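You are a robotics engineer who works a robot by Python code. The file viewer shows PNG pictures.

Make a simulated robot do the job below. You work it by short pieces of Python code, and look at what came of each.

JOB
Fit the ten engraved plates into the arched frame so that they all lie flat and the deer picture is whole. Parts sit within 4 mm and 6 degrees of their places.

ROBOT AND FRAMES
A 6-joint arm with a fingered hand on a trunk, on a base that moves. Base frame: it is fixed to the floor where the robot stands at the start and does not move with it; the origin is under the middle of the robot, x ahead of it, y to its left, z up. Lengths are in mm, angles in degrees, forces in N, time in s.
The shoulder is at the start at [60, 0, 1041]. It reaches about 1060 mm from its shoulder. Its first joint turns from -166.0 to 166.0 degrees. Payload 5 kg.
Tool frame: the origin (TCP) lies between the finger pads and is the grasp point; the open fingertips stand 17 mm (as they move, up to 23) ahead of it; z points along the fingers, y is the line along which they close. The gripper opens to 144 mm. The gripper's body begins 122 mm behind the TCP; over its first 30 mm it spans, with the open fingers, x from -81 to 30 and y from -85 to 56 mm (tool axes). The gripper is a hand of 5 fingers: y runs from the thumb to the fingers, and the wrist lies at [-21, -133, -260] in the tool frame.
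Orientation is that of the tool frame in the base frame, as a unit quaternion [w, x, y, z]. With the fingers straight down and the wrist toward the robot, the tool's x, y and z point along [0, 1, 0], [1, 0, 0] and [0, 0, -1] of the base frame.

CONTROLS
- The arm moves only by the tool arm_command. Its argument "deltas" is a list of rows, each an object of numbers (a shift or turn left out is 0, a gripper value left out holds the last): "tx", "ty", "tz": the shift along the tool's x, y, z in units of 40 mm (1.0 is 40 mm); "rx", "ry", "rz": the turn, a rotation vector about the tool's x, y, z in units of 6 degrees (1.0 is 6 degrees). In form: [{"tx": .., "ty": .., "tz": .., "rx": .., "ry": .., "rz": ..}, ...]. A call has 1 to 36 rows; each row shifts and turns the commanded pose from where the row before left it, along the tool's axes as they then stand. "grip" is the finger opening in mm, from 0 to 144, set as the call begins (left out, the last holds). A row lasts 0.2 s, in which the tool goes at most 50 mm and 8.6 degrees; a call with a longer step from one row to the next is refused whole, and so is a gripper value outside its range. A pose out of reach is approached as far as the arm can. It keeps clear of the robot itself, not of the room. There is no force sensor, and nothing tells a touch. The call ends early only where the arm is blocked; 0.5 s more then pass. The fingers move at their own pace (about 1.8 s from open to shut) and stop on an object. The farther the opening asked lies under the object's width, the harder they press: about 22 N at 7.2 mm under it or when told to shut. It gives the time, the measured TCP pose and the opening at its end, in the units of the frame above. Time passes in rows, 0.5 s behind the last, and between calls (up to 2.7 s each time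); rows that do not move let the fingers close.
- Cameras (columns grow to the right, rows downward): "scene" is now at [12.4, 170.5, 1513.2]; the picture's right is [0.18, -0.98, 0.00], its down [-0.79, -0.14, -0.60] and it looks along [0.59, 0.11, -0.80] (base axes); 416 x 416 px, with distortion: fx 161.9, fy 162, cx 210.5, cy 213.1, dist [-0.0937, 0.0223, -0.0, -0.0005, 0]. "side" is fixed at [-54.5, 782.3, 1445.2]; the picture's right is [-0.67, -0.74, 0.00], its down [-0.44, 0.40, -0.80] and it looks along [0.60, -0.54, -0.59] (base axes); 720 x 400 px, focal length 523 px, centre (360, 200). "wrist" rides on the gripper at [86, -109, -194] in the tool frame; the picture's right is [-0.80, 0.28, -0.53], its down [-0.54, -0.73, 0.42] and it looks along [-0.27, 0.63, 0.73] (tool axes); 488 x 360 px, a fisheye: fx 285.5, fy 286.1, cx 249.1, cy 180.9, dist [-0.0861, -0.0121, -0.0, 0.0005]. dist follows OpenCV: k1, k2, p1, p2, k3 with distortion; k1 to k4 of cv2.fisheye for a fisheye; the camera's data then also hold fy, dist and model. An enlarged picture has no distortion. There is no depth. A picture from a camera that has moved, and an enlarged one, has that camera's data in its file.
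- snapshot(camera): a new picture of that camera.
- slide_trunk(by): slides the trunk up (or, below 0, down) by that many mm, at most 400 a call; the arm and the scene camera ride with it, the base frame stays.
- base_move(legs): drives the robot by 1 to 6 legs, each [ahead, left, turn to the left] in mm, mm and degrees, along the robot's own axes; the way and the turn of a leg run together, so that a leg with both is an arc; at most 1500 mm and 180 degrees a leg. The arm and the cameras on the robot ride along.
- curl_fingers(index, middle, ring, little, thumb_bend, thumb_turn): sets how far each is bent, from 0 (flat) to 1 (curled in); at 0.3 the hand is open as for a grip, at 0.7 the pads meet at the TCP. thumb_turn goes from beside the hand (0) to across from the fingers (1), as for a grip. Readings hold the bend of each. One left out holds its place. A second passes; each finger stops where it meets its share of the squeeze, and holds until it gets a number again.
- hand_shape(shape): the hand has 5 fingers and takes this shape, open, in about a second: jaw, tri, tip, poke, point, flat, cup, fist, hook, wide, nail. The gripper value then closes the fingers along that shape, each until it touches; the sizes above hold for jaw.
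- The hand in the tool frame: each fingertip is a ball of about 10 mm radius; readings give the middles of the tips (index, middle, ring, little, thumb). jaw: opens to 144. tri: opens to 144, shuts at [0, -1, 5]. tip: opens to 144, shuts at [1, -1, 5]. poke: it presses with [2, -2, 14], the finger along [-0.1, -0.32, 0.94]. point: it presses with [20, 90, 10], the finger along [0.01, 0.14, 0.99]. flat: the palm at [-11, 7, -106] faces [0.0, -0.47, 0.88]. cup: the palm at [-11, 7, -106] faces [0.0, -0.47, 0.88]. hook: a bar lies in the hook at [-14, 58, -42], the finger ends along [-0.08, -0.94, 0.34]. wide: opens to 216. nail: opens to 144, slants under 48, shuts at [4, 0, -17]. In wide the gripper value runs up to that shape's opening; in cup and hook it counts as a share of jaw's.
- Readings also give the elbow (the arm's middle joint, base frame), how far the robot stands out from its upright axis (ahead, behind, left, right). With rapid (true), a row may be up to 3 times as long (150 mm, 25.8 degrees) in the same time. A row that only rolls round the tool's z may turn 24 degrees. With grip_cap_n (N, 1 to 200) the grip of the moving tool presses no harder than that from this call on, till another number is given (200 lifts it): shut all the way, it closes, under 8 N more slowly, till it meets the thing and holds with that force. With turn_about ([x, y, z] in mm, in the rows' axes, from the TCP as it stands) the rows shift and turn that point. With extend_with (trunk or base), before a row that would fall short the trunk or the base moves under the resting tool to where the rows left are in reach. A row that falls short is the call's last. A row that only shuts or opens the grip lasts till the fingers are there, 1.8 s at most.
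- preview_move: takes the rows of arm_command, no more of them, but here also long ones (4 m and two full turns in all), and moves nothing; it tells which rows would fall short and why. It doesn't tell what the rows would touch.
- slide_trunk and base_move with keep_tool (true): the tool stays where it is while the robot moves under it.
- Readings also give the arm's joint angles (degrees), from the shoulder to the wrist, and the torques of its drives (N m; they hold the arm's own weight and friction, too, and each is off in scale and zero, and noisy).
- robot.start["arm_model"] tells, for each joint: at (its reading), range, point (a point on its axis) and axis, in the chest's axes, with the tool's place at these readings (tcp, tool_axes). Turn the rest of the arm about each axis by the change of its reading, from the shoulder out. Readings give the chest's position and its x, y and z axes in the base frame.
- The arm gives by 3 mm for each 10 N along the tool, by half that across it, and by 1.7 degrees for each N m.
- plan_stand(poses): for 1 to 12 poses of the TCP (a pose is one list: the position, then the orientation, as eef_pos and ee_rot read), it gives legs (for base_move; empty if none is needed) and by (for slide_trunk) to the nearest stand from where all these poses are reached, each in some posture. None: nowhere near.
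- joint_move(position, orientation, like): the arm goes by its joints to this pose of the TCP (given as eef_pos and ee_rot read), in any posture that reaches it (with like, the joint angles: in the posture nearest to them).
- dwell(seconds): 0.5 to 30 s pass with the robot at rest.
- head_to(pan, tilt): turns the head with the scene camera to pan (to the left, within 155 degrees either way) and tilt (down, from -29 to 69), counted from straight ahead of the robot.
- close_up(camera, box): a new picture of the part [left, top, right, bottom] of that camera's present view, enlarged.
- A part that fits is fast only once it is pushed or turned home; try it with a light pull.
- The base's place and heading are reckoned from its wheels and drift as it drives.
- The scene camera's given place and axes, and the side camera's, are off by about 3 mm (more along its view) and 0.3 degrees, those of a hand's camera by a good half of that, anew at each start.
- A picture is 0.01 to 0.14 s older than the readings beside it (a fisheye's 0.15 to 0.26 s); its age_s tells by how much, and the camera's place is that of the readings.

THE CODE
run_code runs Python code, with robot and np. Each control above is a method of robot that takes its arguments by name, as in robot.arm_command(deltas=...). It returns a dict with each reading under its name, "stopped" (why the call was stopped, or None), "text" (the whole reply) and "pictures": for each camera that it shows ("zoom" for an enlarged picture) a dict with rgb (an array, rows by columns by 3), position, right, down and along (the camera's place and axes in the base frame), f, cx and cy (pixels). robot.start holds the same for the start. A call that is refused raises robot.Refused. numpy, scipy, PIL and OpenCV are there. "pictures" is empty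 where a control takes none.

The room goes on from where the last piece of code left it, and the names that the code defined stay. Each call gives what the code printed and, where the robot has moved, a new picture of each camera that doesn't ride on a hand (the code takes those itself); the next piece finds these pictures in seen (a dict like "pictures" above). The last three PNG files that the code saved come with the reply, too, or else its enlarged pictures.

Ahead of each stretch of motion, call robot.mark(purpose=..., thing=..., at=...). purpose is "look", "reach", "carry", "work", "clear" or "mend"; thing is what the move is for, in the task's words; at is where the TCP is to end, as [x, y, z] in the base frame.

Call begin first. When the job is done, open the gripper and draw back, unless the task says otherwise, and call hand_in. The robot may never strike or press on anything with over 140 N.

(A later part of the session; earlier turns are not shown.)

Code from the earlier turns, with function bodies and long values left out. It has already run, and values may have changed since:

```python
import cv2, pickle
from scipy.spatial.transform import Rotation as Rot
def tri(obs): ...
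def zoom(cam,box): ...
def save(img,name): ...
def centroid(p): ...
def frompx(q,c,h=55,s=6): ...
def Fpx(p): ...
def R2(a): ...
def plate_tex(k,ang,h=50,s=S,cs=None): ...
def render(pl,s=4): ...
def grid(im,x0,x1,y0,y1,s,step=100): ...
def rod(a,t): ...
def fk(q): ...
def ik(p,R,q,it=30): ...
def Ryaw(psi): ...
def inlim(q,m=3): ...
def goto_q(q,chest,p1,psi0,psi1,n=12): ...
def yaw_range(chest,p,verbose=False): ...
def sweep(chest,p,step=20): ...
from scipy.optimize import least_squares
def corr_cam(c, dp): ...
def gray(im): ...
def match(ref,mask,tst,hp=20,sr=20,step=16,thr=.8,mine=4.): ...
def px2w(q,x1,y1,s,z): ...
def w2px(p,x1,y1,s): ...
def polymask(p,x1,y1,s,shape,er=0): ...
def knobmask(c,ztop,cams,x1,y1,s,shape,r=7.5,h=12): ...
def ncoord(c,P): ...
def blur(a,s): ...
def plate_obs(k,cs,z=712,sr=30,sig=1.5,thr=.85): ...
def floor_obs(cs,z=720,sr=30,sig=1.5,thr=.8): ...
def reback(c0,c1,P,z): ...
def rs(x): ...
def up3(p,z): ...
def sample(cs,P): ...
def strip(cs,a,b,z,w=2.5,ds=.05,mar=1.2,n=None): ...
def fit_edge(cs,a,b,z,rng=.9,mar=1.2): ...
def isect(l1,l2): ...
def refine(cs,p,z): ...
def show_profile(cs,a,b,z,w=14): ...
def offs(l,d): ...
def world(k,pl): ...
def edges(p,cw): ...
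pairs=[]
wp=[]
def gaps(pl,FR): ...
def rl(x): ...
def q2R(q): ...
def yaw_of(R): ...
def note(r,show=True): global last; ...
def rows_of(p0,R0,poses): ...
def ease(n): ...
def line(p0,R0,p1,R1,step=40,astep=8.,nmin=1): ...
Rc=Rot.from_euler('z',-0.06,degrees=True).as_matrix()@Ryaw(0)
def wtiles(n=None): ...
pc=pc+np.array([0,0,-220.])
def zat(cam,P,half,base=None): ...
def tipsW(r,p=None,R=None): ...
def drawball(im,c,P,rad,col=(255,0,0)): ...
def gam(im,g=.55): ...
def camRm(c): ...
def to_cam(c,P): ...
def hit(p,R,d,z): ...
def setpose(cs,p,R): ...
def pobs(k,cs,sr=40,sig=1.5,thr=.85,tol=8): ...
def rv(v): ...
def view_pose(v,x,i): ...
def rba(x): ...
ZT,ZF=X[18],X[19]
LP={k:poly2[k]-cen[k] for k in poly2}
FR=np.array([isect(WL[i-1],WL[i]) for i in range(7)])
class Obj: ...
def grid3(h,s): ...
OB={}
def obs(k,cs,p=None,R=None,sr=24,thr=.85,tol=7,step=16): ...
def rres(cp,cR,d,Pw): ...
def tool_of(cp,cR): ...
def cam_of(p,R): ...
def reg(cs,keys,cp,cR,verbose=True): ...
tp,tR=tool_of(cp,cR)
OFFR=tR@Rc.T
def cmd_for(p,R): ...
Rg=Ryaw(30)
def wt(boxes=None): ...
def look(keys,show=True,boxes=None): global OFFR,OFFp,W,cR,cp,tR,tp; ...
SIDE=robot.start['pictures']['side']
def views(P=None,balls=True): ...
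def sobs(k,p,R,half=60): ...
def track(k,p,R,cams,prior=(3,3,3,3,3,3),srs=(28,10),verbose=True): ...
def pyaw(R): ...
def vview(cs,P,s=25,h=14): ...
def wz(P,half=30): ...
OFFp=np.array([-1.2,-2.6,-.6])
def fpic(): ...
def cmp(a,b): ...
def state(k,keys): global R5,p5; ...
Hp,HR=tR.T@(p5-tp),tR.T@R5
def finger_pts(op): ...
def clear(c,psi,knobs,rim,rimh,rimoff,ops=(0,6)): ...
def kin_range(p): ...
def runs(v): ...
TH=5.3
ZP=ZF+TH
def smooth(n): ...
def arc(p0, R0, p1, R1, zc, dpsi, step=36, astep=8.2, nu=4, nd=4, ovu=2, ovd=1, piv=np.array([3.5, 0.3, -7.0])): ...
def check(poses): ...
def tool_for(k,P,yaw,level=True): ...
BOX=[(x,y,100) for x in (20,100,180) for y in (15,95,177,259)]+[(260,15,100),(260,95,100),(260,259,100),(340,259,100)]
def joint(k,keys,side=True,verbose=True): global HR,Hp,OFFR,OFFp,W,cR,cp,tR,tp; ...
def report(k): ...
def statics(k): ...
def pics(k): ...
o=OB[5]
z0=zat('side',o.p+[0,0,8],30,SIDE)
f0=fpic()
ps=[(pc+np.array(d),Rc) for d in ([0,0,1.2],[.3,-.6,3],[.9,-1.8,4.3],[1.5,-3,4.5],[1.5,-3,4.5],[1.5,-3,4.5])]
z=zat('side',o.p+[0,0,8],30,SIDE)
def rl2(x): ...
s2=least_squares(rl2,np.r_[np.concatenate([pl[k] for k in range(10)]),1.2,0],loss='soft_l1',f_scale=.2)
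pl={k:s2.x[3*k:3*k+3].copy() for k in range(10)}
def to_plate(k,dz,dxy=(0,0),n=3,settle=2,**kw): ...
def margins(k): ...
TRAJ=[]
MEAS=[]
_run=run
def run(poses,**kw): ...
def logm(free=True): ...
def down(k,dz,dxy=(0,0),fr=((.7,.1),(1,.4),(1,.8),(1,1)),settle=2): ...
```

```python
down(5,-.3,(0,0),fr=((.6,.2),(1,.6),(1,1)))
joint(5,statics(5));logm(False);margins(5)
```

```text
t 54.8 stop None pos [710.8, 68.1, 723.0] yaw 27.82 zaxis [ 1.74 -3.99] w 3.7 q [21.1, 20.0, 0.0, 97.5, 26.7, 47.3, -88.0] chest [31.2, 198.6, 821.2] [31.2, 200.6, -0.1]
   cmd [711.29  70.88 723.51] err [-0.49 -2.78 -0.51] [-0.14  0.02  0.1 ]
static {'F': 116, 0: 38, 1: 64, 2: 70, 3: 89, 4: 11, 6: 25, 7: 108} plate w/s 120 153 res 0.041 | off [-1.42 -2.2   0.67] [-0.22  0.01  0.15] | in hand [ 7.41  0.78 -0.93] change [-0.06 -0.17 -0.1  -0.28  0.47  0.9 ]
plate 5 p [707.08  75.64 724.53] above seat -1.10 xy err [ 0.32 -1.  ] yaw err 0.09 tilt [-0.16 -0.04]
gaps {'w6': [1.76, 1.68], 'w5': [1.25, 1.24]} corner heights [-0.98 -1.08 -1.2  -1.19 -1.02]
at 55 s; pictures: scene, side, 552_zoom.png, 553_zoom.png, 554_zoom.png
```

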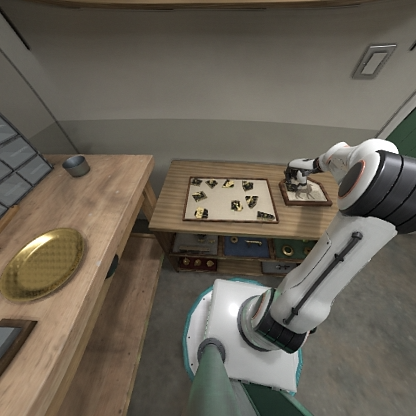

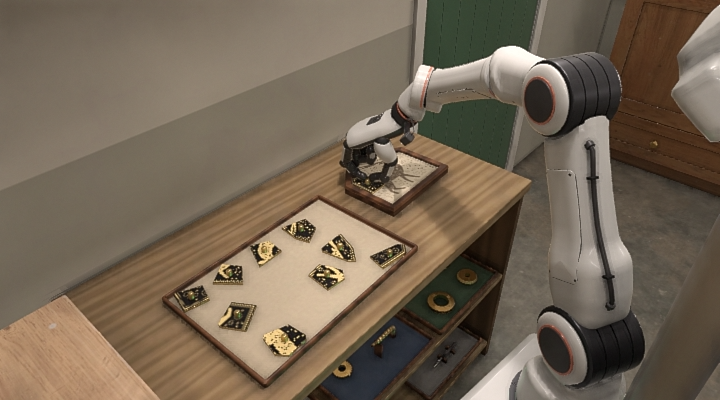

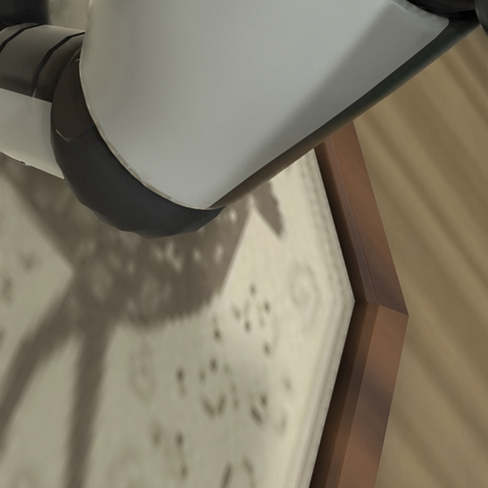

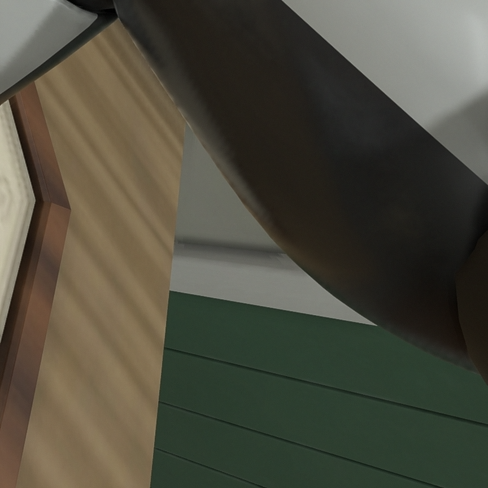

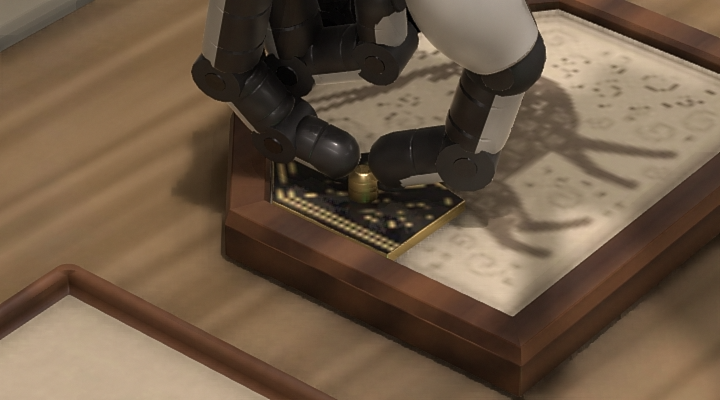

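```python
Hp=np.array([7.69,.32,-1.8])
for i in range(2):
    note(robot.dwell(seconds=.5));joint(5,statics(5));margins(5)
logm(False);pics(5)
```

```text
t 55.3 stop None pos [710.9, 68.1, 723.0] yaw 27.67 zaxis [ 1.64 -3.93] w 3.7 q [21.1, 20.0, 0.0, 97.5, 26.6, 47.4, -87.9] chest [31.2, 198.5, 821.2] [31.1, 200.6, -0.1]
static {'F': 115, 0: 38, 1: 64, 2: 70, 3: 89, 4: 11, 6: 25, 7: 108} plate w/s 118 150 res 0.031 | off [-1.66 -1.51  0.63] [-0.22  0.02  0.16] | in hand [ 7.63  0.37 -1.69] change [ 0.18  0.03  0.06 -0.06  0.05  0.11]
plate 5 p [706.35  76.39 725.23] above seat -0.40 xy err [-0.42 -0.25] yaw err 0.03 tilt [0.01 0.02]
gaps {'w6': [0.87, 0.85], 'w5': [1.19, 1.21]} corner heights [-0.41 -0.39 -0.38 -0.4  -0.41]
t 55.8 stop None pos [710.9, 68.2, 723.0] yaw 27.67 zaxis [ 1.64 -3.93] w 3.7 q [21.1, 20.0, 0.0, 97.5, 26.6, 47.4, -87.9] chest [31.2, 198.5, 821.2] [31.1, 200.6, -0.1]
static {'F': 113, 0: 38, 1: 64, 2: 70, 3: 89, 4: 11, 6: 25, 7: 108} plate w/s 118 152 res 0.030 | off [-1.66 -1.5   0.63] [-0.22  0.02  0.16] | in hand [ 7.63  0.38 -1.68] change [-0.   -0.02 -0.   -0.    0.01  0.  ]
plate 5 p [706.36  76.4  725.23] above seat -0.40 xy err [-0.4  -0.25] yaw err 0.03 tilt [0.01 0.03]
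gaps {'w6': [0.87, 0.84], 'w5': [1.18, 1.2]} corner heights [-0.41 -0.38 -0.38 -0.41 -0.42]
at 56 s; pictures: scene, side, a.png, b.png
```

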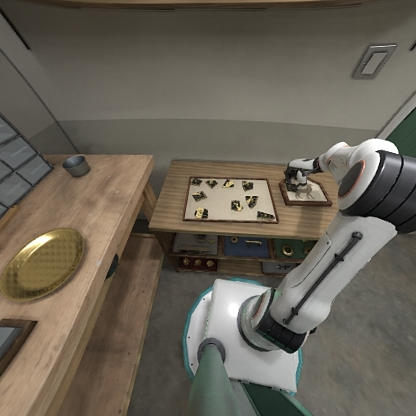

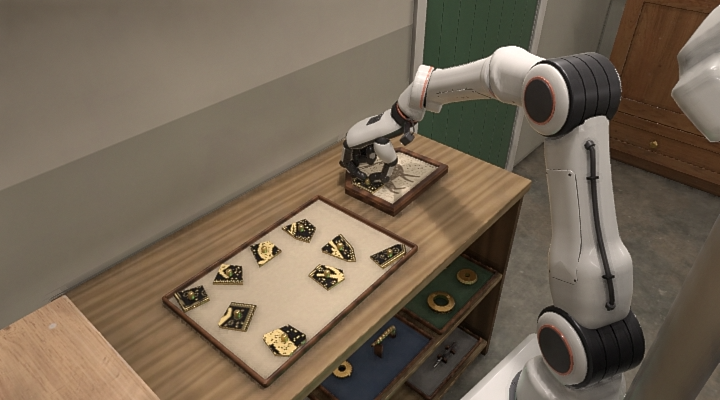

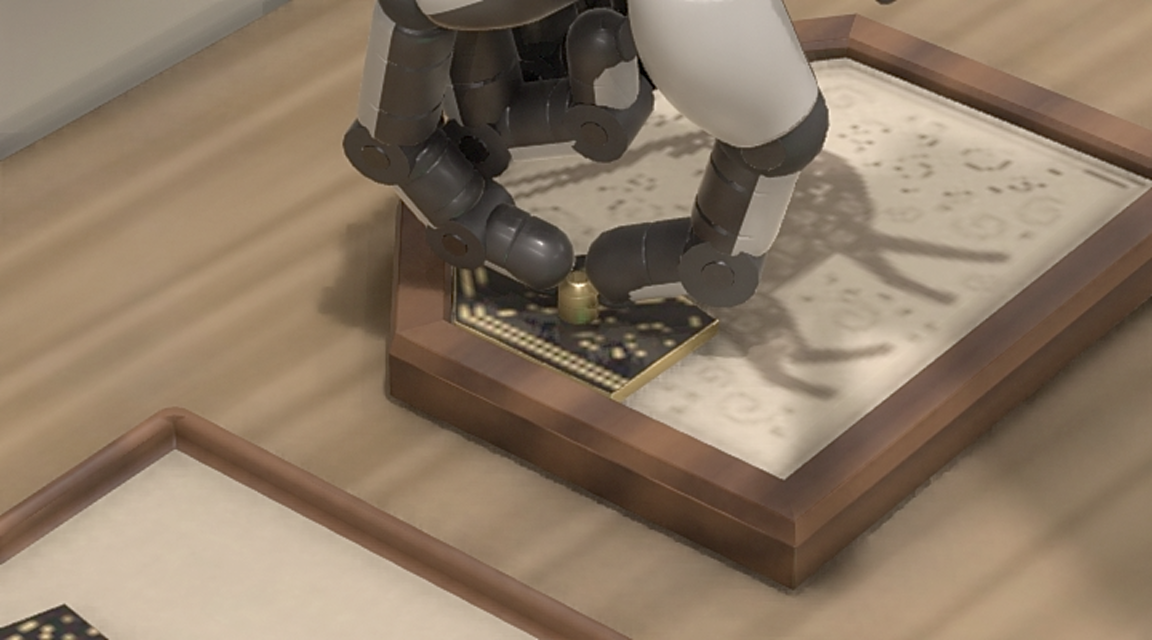

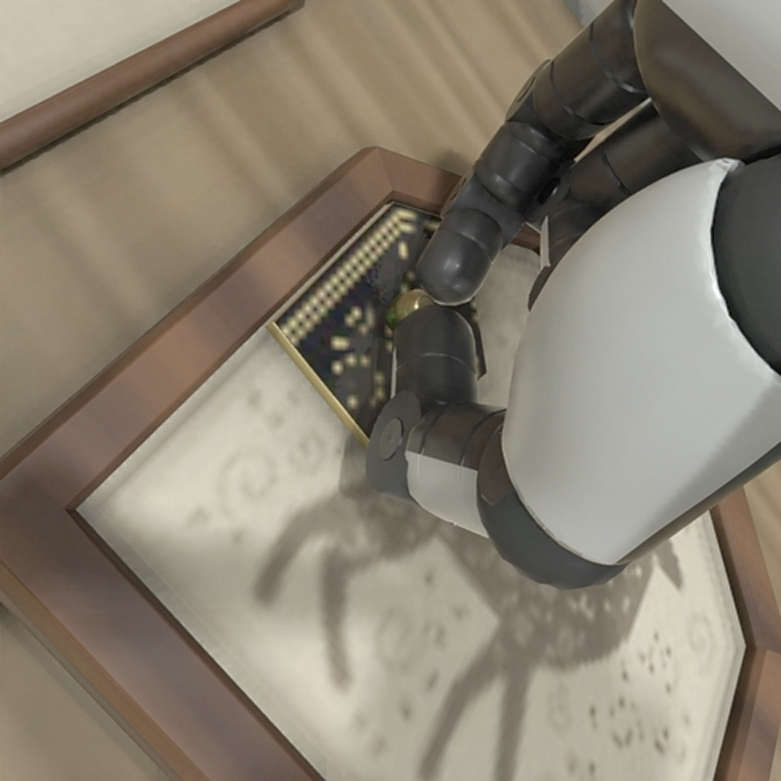

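```python
TH=4.95;ZP=725.25
KN=np.array([3.6,.3,-2.0])
def settle(): return note(robot.dwell(seconds=.5),False)
def go_pick(k,psi,prev=None,zc=752):
    global Rg
    Rg=Ryaw(psi);pg=OB[k].p-Rg@KN
    p1,R1=pg-OFF0,Rg
    y0=PSI[0];dpsi=psi-y0
    ps=arc(pc,Rc,p1,R1,zc,dpsi,step=44,astep=8.3,nu=3,nd=4,ovu=1,ovd=1,piv=KN)
    if not check(ps): return False
    if prev is not None:
        robot.mark(purpose='clear',thing=NAME[prev],at=[float(v) for v in ps[1][0]])
        run([(pc,Rc)]*2+ps[:2],grip=18) if False else run([(pc,Rc)],grip=18)
    robot.mark(purpose='reach',thing='knob of the '+NAME[k],at=[float(v) for v in pg])
    run(ps);settle();PSI[0]=psi
    return True
NAME={0:'lower right corner plate',1:'plate with the second hind leg',2:'plate with the neck',3:'plate with the antler tips',4:'lower left corner plate',5:'plate with the tail',6:'plate with the forelegs',7:'plate with the head',8:'plate with the body',9:'right shoulder plate'}
OFF0=np.array([-1.2,-2.2,0.]);PSI=[27.7]
def placed(k,extra=()):
    o=OB[k];o.state='placed';o.p[2]=ZP;o.R=rv([0,0,pyaw(o.R)])
    o.p,o.R=track(k,o.p,o.R,[sobs(k,o.p,None)]+list(extra),prior=(.01,.01,3,3,3,.01),srs=(16,6));report(k);margins(k)
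def see_pick(k):
    look([j for j in range(10) if OB[j].state=='tray'],boxes=BOX);logm()
    e=tR.T@(OB[k].p-tp);print('knob in tool',e,'err',e-KN,'tool tilt',np.degrees(tR[:2,2]));return e-KN
if go_pick(4,122,prev=5):
    placed(5);see_pick(4);views(balls=False)
```

```text
rows 20 qmin [ -22.   15.   79.    8.   48. -140.] qmax [ 21.  32.  99.  26.  96. -86.] max step [4. 3. 4. 2. 4. 6.]
every row is in reach
t 57.3 stop None pos [710.9, 68.2, 723.1] yaw 27.67 zaxis [ 1.64 -3.93] w 18.9 q [21.1, 20.0, 0.0, 97.5, 26.6, 47.4, -87.9] chest [31.2, 198.6, 821.2] [31.2, 200.6, -0.1]
   cmd [711.29  70.88 723.51] err [-0.39 -2.68 -0.41] [-0.08  0.11 -0.06]
t 61.8 stop None pos [570.6, 523.2, 710.9] yaw 121.94 zaxis [-0.19 -0.17] w 18.8 q [-21.3, 31.6, 0.0, 82.3, 9.9, 92.1, -140.2] chest [31.1, 200.6, 822.2] [31.1, 200.6, -0.1]
   cmd [571.21 526.6  712.28] err [-0.61 -3.4  -1.38] [-0.17  0.19 -0.06]
plate 5 n [212] res 0.009 p [706.34  76.5  725.25] yaw -6.67 tilt [ 0. -0.]
plate 5 p [706.34  76.5  725.25] above seat -0.00 xy err [-0.42 -0.14] yaw err 0.37 tilt [ 0. -0.]
gaps {'w6': [0.95, 0.58], 'w5': [1.14, 1.0]} corner heights [-0.03 -0.03 -0.03 -0.03 -0.03]
reg {0: 6, 1: 53, 2: 20, 4: 36, 6: 72, 7: 4, 8: 67} res 0.050 [ 0.2  -0.16 -0.19  1.08 -3.42 -1.89]
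tool [571.64 522.3  711.55] off [ 0.43 -4.3  -0.72] [-0.02 -0.15 -0.03]
knob in tool [ 3.87  2.94 -2.74] err [ 0.27  2.64 -0.74] tool tilt [ 0.15 -0.02]
at 62 s; pictures: scene, side, a.png, b.png
```

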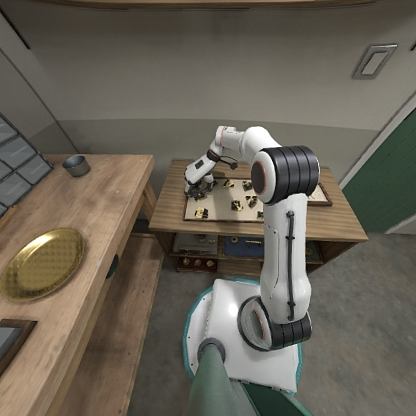

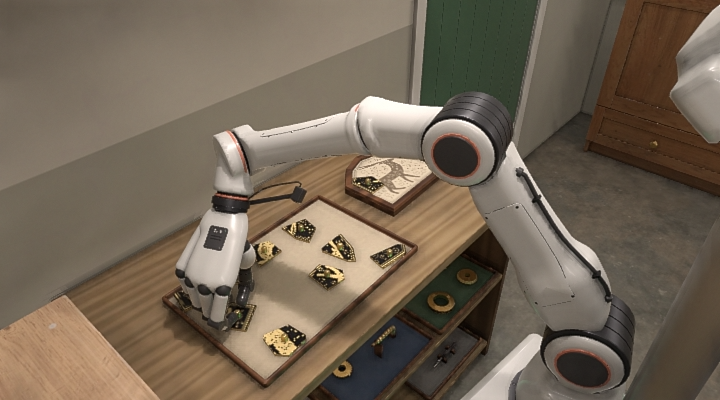

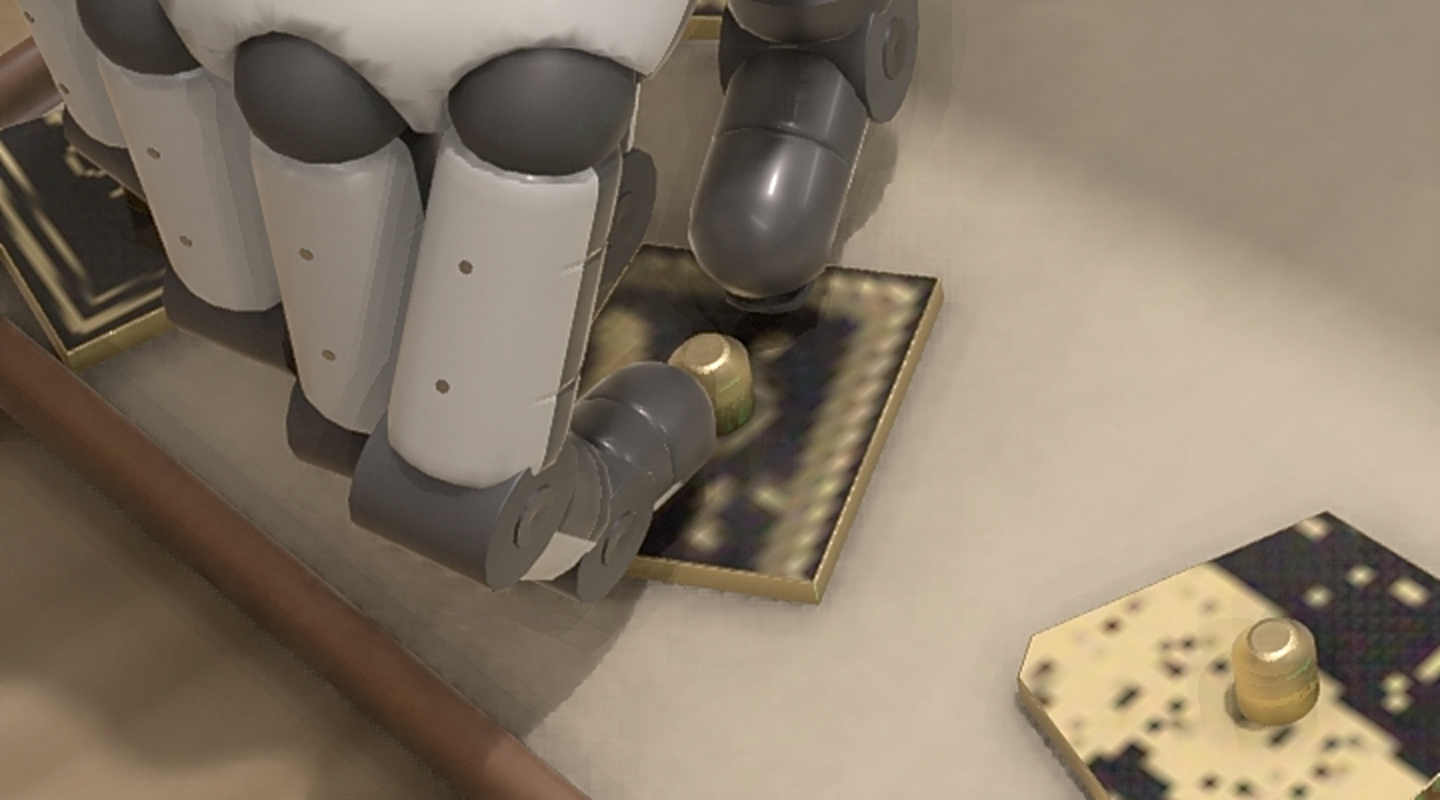

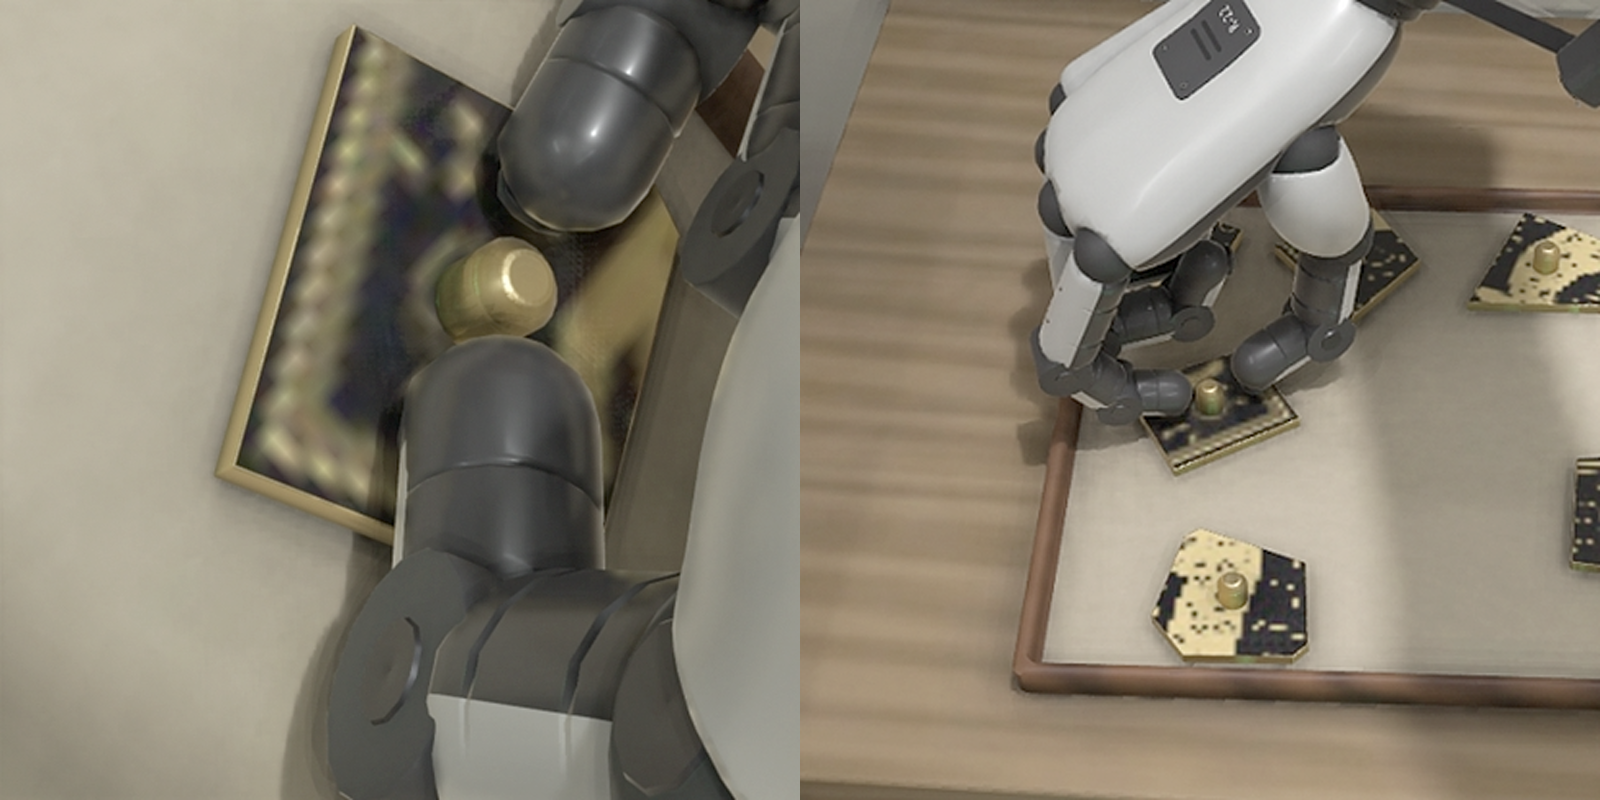

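```python
def grab(k,corr=True):
    global Hp,HR
    if corr:
        p1=pc+(OB[k].p-(tp+tR@KN));run([(pc+(p1-pc)*s,Rc) for s in (.6,1)])
    robot.mark(purpose='reach',thing='knob of the '+NAME[k],at=[float(v) for v in pc])
    r=run([(pc,Rc)]*6,grip=0);print(r['fingertips'][0],r['fingertips'][4])
    o=OB[k];o.state='held';Hp=KN.copy();HR=tR.T@o.R
    return r['width']
wd=grab(4)
joint(4,statics(4))
robot.mark(purpose='carry',thing=NAME[4],at=[float(pl[4][1]),float(pl[4][2]),723.])
run([(pc+np.array([0,0,z]),Rc) for z in (2,6,10)]);settle()
joint(4,statics(4));logm();views(balls=False)
```

```text
t 63.1 stop None pos [569.2, 525.3, 712.2] yaw 121.94 zaxis [-0.08 -0.14] w 18.8 q [-21.6, 31.4, 0.0, 82.4, 10.0, 91.9, -139.8] chest [31.1, 200.6, 822.2] [31.2, 200.6, -0.1]
   cmd [569.58 528.7  713.01] err [-0.38 -3.4  -0.81] [-0.14  0.08 -0.06]
t 65.6 stop None pos [569.3, 525.1, 712.7] yaw 121.94 zaxis [-0.08 -0.14] w 3.1 q [-21.6, 31.5, 0.0, 82.3, 10.0, 92.0, -139.8] chest [31.1, 200.5, 822.2] [31.2, 200.6, -0.1]
   cmd [569.58 528.7  713.01] err [-0.28 -3.6  -0.31] [-0.14  0.08 -0.06]
[4.9, 11.6, -16.0] [2.2, -15.4, -16.7]
static {0: 10, 1: 49, 2: 27, 6: 74, 8: 75} plate w/s 61 62 res 0.054 | off [ 0.28 -3.51 -0.05] [-0.04 -0.14 -0.02] | in hand [ 3.77 -0.35 -1.05] change [-0.    0.78 -0.22  0.17 -0.65  0.95]
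plate 4 p [566.85 522.89 714.  ] above seat -11.25 xy err [-77.51 455.61] yaw err 120.56 tilt [0.67 0.43]
t 66.6 stop None pos [571.0, 526.5, 721.6] yaw 121.94 zaxis [-0.08 -0.14] w 2.2 q [-21.6, 31.1, 0.0, 81.5, 9.4, 93.2, -139.7] chest [31.2, 200.6, 822.2] [31.1, 200.6, -0.1]
   cmd [569.58 528.7  723.01] err [ 1.42 -2.2  -1.41] [-0.14  0.08 -0.06]
static {0: 7, 1: 47, 2: 33, 6: 73, 8: 79} plate w/s 59 64 res 0.052 | off [ 1.33 -3.38 -0.64] [-0.03 -0.17 -0.02] | in hand [ 3.65 -0.   -0.72] change [-1.03 -2.3   1.89 -0.11  0.35  0.32]
plate 4 p [567.81 523.38 723.09] above seat -2.16 xy err [-76.55 456.1 ] yaw err 118.68 tilt [-0.79 -1.68]
at 67 s; pictures: scene, side, a.png, b.png
```

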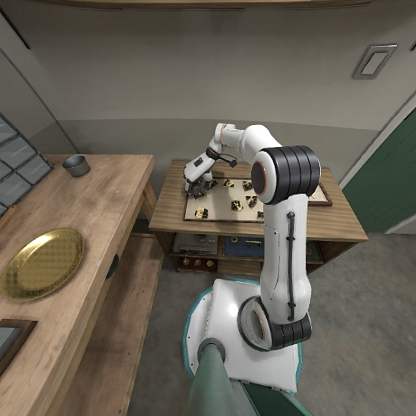

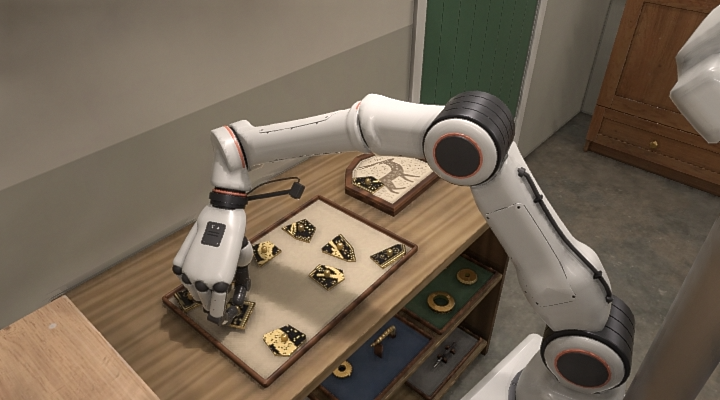

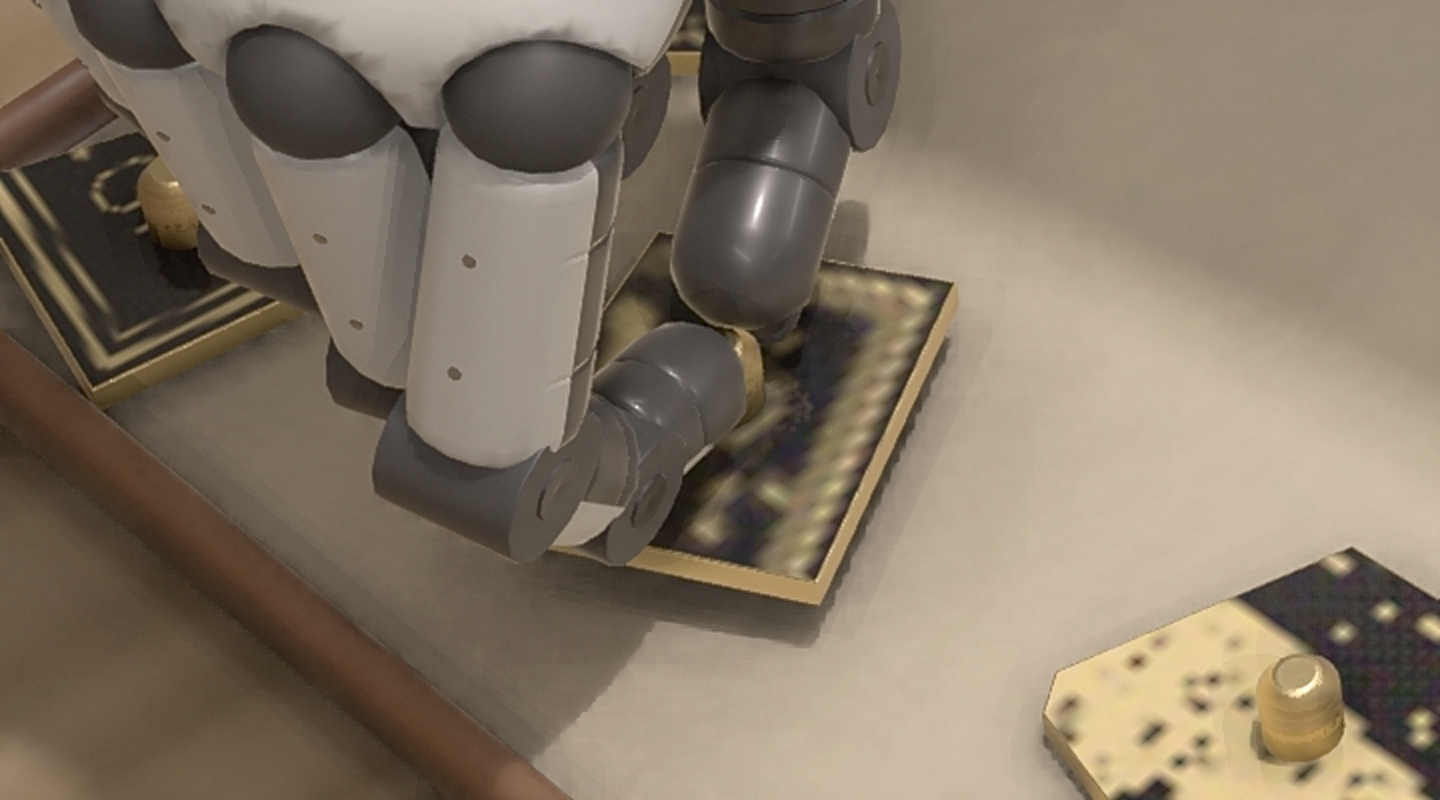

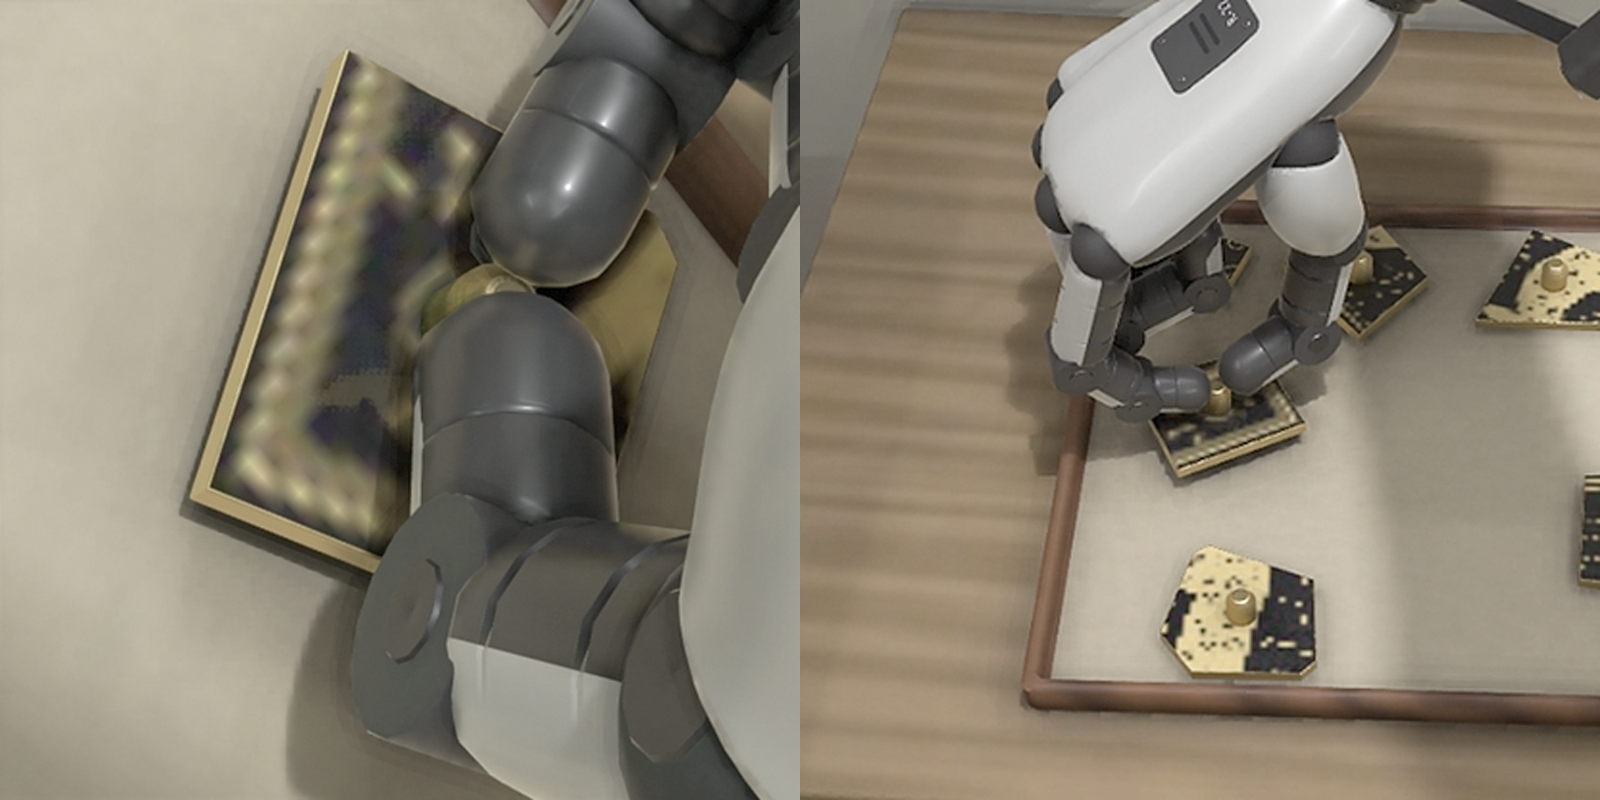

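```python
def feat(p,R):
    d=(p-np.array([600,250,720.]))/300
    F=np.zeros((3,11));F[:,:3]=np.eye(3);F[:2,3:5]=R[:2,:2];F[0,5]=-d[1];F[1,5]=d[0];F[2,6]=d[0];F[2,7]=d[1];F[2,8:10]=R[0,:2];F[0,10]=d[0];F[1,10]=d[1];return F
PRE=[(np.array([564,428,712.]),Ryaw(30),np.array([-1.2,-2.6,-.1]))]*2
def offmodel(p,R):
    D=PRE+[(TRAJ[i][0],TRAJ[i][1],t-TRAJ[i][0]) for i,t,_,fr,_ in MEAS]
    A=np.vstack([feat(a,b) for a,b,_ in D]+[np.diag([.05]*3+[.2,.2,.5,.7,.7,1,1,1])]);y=np.r_[np.concatenate([c for _,_,c in D]),np.zeros(11)]
    return feat(p,R)@np.linalg.lstsq(A,y,rcond=None)[0]
def carry(k,hover=9.,zc=762):
    global OFFp,OFFR
    p1,R1=tool_for(k,np.r_[pl[k][1:],ZP+hover],pl[k][0]);off=offmodel(p1,R1);p1=p1-off
    dpsi=ROT[k]+((yaw_of(R1)-yaw_of(Rc)-ROT[k]+180)%360-180)
    ps=arc(pc,Rc,p1,R1,zc,dpsi,step=38,piv=Hp)
    if not check(ps): return False
    robot.mark(purpose='carry',thing=NAME[k],at=[float(v) for v in p1-[0,0,hover]])
    run(ps);settle();PSI[0]+=dpsi;OFFp=off;OFFR=np.eye(3);print('psi',PSI[0],'pred off',off,'width',last['width'])
    return True
ROT={k:pl[k][0] for k in pl}
if carry(4):
    joint(4,statics(4));logm();margins(4);pics(4)
```

```text
rows 23 qmin [ -22.    5.   80.    8.   36. -139.] qmax [ 22.  31. 113.  27.  96. -55.] max step [4. 3. 5. 3. 5. 8.]
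every row is in reach
t 72.0 stop None pos [646.8, 62.4, 731.9] yaw 3.50 zaxis [-1.16  0.94] w 2.2 q [21.7, 7.7, 0.0, 112.4, 21.8, 35.7, -56.7] chest [31.1, 198.2, 821.3] [31.2, 200.6, -0.1]
   cmd [645.62  64.48 732.9 ] err [ 1.18 -2.08 -1.  ] [-0.42 -0.04  0.19]
psi 3.317342241466946 pred off [-1.06 -0.83  0.53] width 2.2
static {1: 41, 2: 69, 3: 90, 5: 65, 6: 12, 7: 58, 9: 52} plate w/s 55 52 res 0.045 | off [-1.19 -0.06  0.25] [-0.46 -0.03  0.23] | in hand [ 3.83 -0.03 -0.72] change [ 0.36 -0.12  0.91  0.17 -0.03  0.  ]
plate 4 p [644.17  68.23 733.94] above seat 8.69 xy err [-0.19  0.95] yaw err -0.67 tilt [0.34 0.62]
gaps {'w0': [0.33, 0.94], 'w6': [-0.7, 0.08], 5: [0.39, 1.42]} corner heights [9.11 8.64 8.2  8.68 8.77]
at 73 s; pictures: scene, side, a.png, b.png
```

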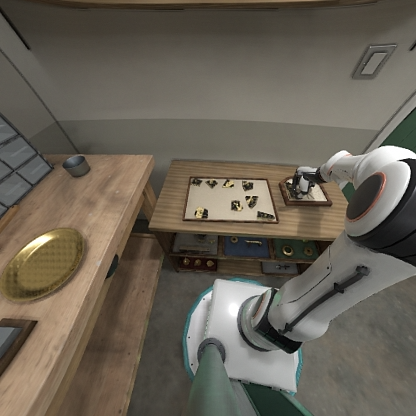

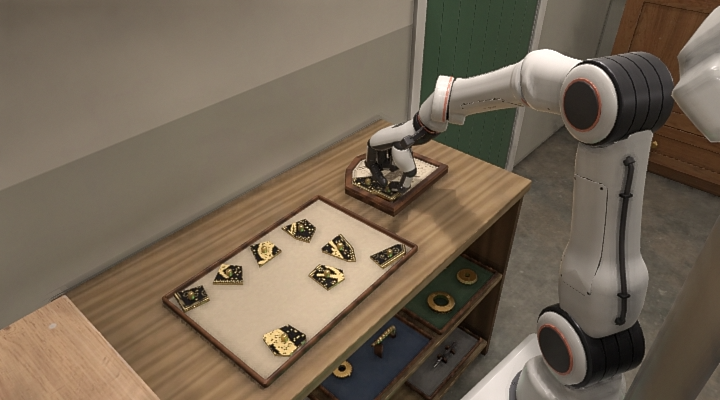

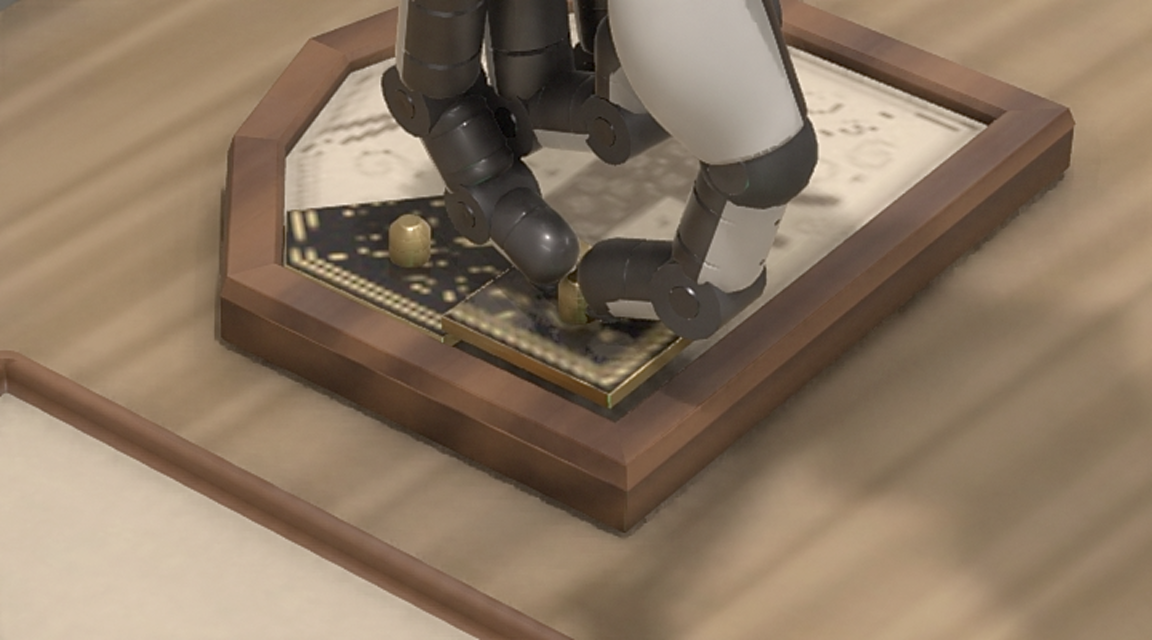

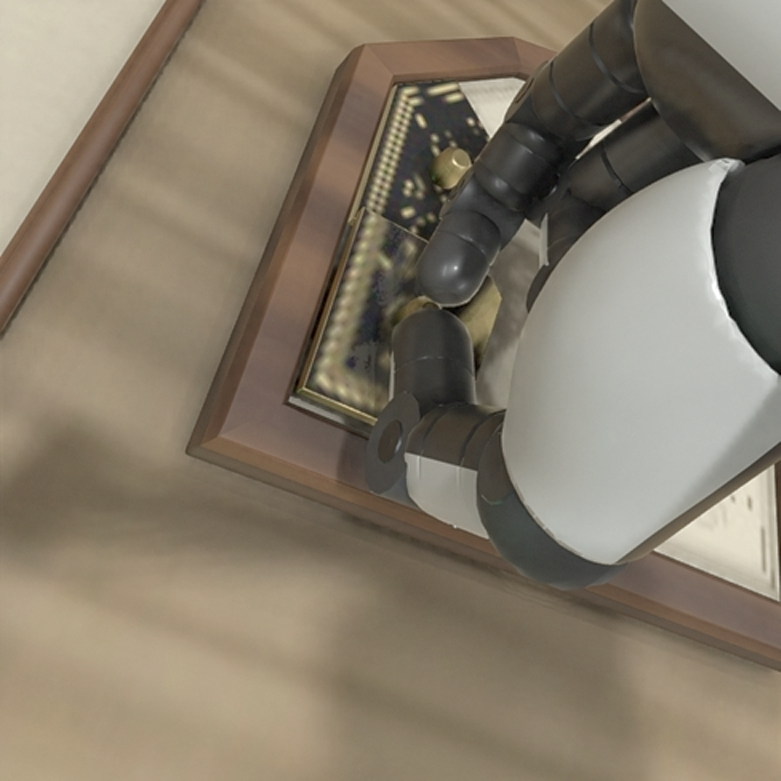

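```python
down(4,.3,(0,-.1),fr=((.7,.1),(1,.3),(1,.6),(1,.85),(1,1)),settle=0);settle()
joint(4,statics(4));logm();margins(4);pics(4)
```

```text
t 73.7 stop None pos [645.6, 61.1, 724.2] yaw 3.99 zaxis [-0.96  1.99] w 2.2 q [22.5, 8.7, 0.0, 112.7, 25.4, 35.5, -60.5] chest [31.0, 198.2, 821.3] [31.1, 200.6, -0.1]
   cmd [645.86  63.45 724.47] err [-0.26 -2.35 -0.27] [ 0.03  0.09 -0.01]
static {1: 44, 2: 69, 3: 89, 5: 69, 6: 11, 7: 55, 9: 52} plate w/s 55 51 res 0.052 | off [-0.95 -0.53 -0.35] [-0.14  0.04  0.06] | in hand [ 4.01 -0.08 -0.92] change [-0.05  0.52 -0.42  0.18 -0.05 -0.2 ]
plate 4 p [644.56  66.88 725.18] above seat -0.07 xy err [ 0.19 -0.41] yaw err 0.24 tilt [ 0.05 -0.84]
gaps {'w0': [0.89, 0.75], 'w6': [1.04, 0.89], 5: [0.56, 0.81]} corner heights [-0.47  0.22  0.32 -0.4  -0.48]
at 74 s; pictures: scene, side, a.png, b.png
```

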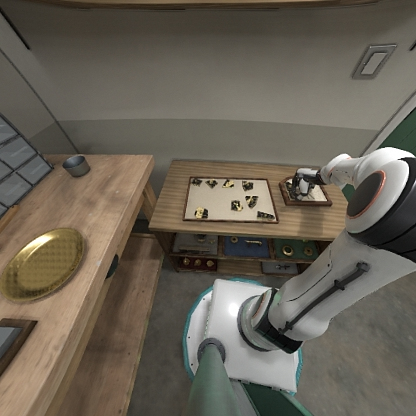

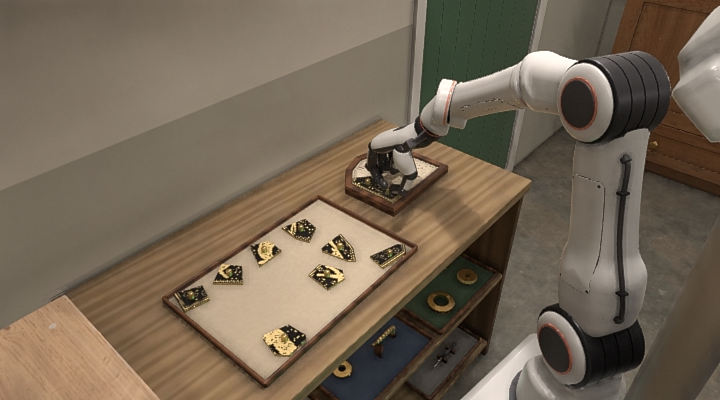

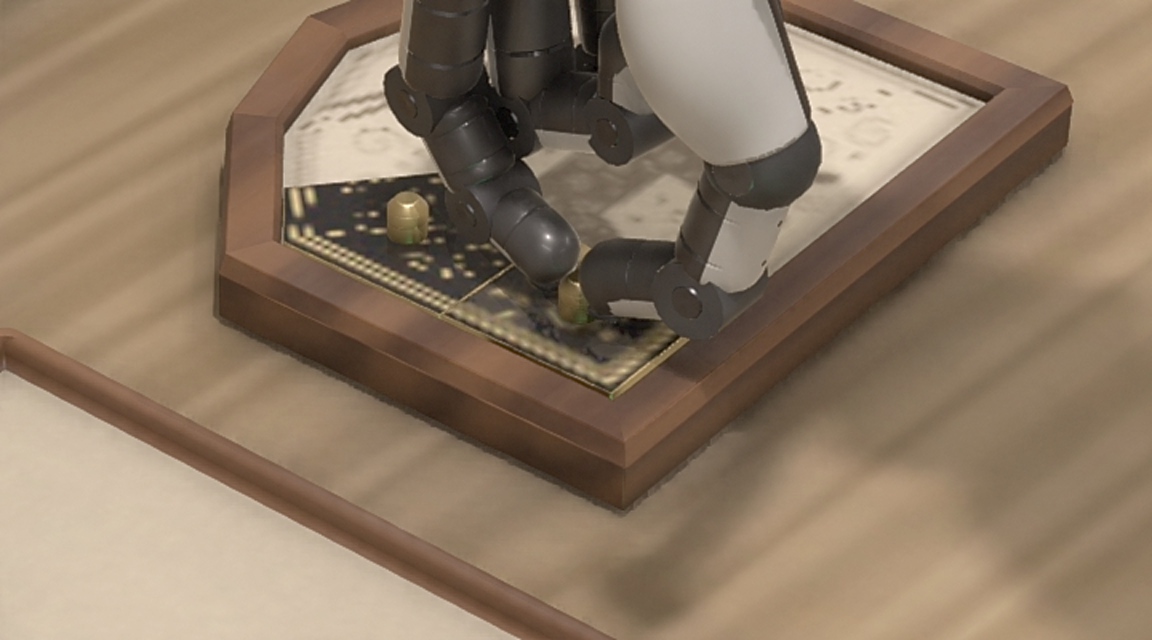

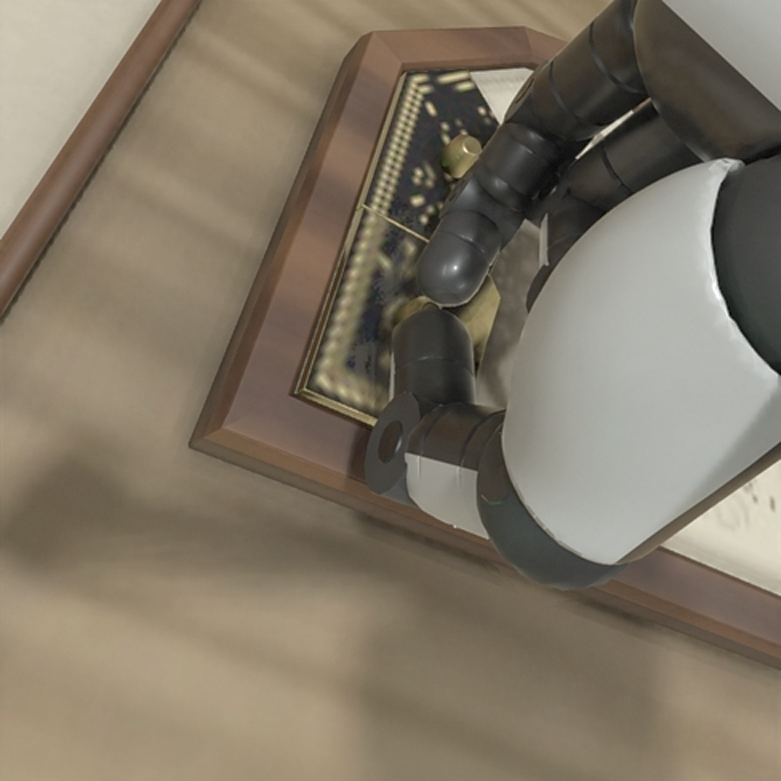

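```python
za=zoom('side',[20,270,140,336.67]);zb=zoom('scene',[110,140,179,209])
save(za['rgb'],'a.png');save(cv2.resize(zb['rgb'],None,fx=2,fy=2),'b.png')
print(tri([(SIDE,(66,296)),(seen['scene'],(154,156))]))
```

```text
(array([648.09, 746.56, 861.45]), array([0.26, 0.26]))
at 74 s; pictures: a.png, b.png
```

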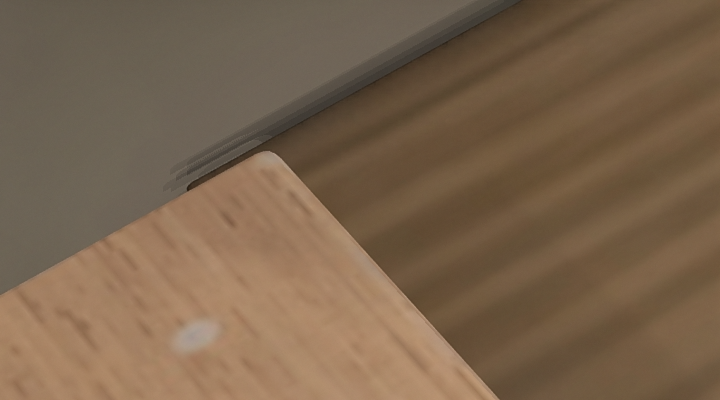

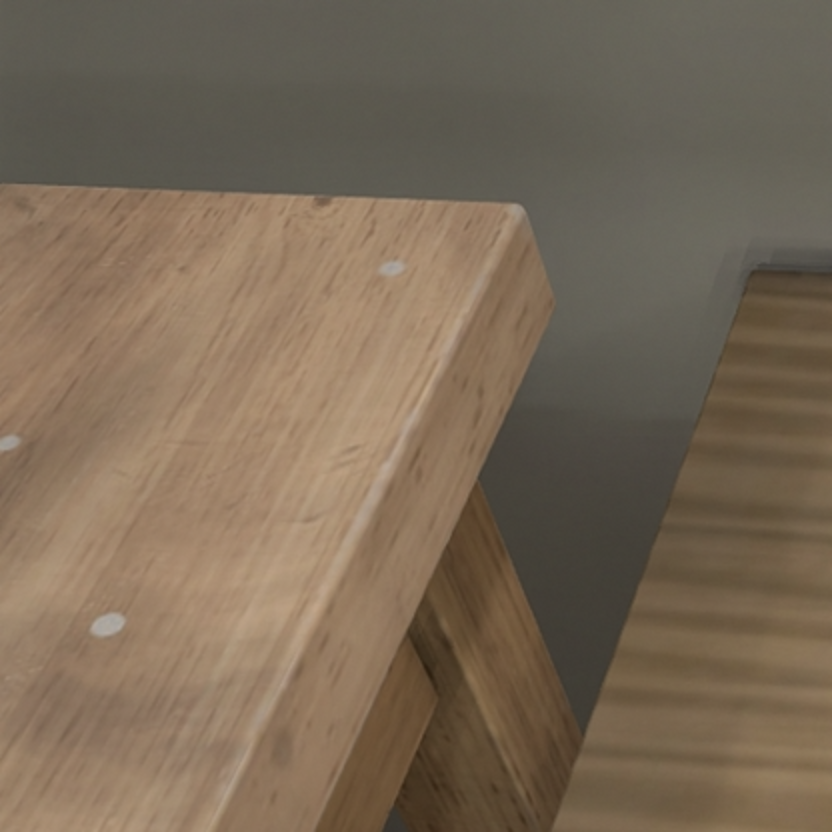

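```python
KN=np.array([3.7,0.,-2.3])
def go_pick(k,psi,prev=None,zc=752):
    global Rg,OFFp,OFFR
    Rg=Ryaw(psi);pg=OB[k].p-Rg@KN;off=offmodel(pg,Rg)
    p1,R1=pg-off,Rg;dpsi=psi-PSI[0]
    ps=arc(pc,Rc,p1,R1,zc,dpsi,step=44,astep=8.3,nu=3,nd=4,ovu=1,ovd=1,piv=KN)
    if not check(ps): return False
    if prev is not None:
        robot.mark(purpose='clear',thing=NAME[prev],at=[float(v) for v in ps[1][0]])
        run([(pc,Rc)],grip=19)
    robot.mark(purpose='reach',thing='knob of the '+NAME[k],at=[float(v) for v in pg])
    run(ps);settle();PSI[0]=psi;OFFp=off;OFFR=np.eye(3);print('pred off',off)
    return True
def placed(k,extra=()):
    o=OB[k];o.state='placed';o.p[2]=ZP;o.R=rv([0,0,pyaw(o.R)])
    cs=sobs(k,o.p,None)
    if len(obs(k,cs,sr=16,step=12)[0])<25: print('plate',k,'hidden from the side camera');return
    o.p,o.R=track(k,o.p,o.R,[cs]+list(extra),prior=(.01,.01,3,3,3,.01),srs=(16,6),verbose=False);report(k);margins(k)
if go_pick(0,-50,prev=4):
    placed(4);placed(5);see_pick(0);views(balls=False)
```

```text
rows 20 qmin [-44.   1.  69. -67.  29. -59.] qmax [ 22.  39. 117.  24.  96.  78.] max step [ 7.  6.  8. 16.  9. 23.]
every row is in reach
t 75.7 stop None pos [645.4, 60.8, 724.0] yaw 3.99 zaxis [-0.96  1.99] w 18.8 q [22.6, 8.7, 0.0, 112.7, 25.5, 35.4, -60.7] chest [31.0, 198.2, 821.3] [31.2, 200.6, -0.1]
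   cmd [645.86  63.45 724.47] err [-0.46 -2.65 -0.47] [ 0.03  0.09 -0.01]
t 80.2 stop None pos [660.0, 560.5, 711.4] yaw -49.87 zaxis [0.11 0.04] w 18.9 q [-43.7, 37.9, 0.0, 72.1, -65.1, 90.9, 78.3] chest [31.6, 200.5, 822.1] [31.1, 200.6, -0.1]
   cmd [661.09 561.42 712.44] err [-1.09 -0.92 -1.04] [ 0.04 -0.11  0.13]
pred off [-0.56 -0.28 -0.46]
plate 4 hidden from the side camera
plate 5 hidden from the side camera
reg {0: 14, 8: 94} res 0.015 [-0.09  0.18  0.24 -0.96 -0.06  0.01]
tool [659.57 560.78 712.2 ] off [-1.53 -0.63 -0.24] [-0.09  0.18  0.24]
knob in tool [ 4.66  0.37 -2.09] err [0.96 0.37 0.21] tool tilt [-0.18 -0.09]
at 81 s; pictures: scene, side, a.png, b.png
```

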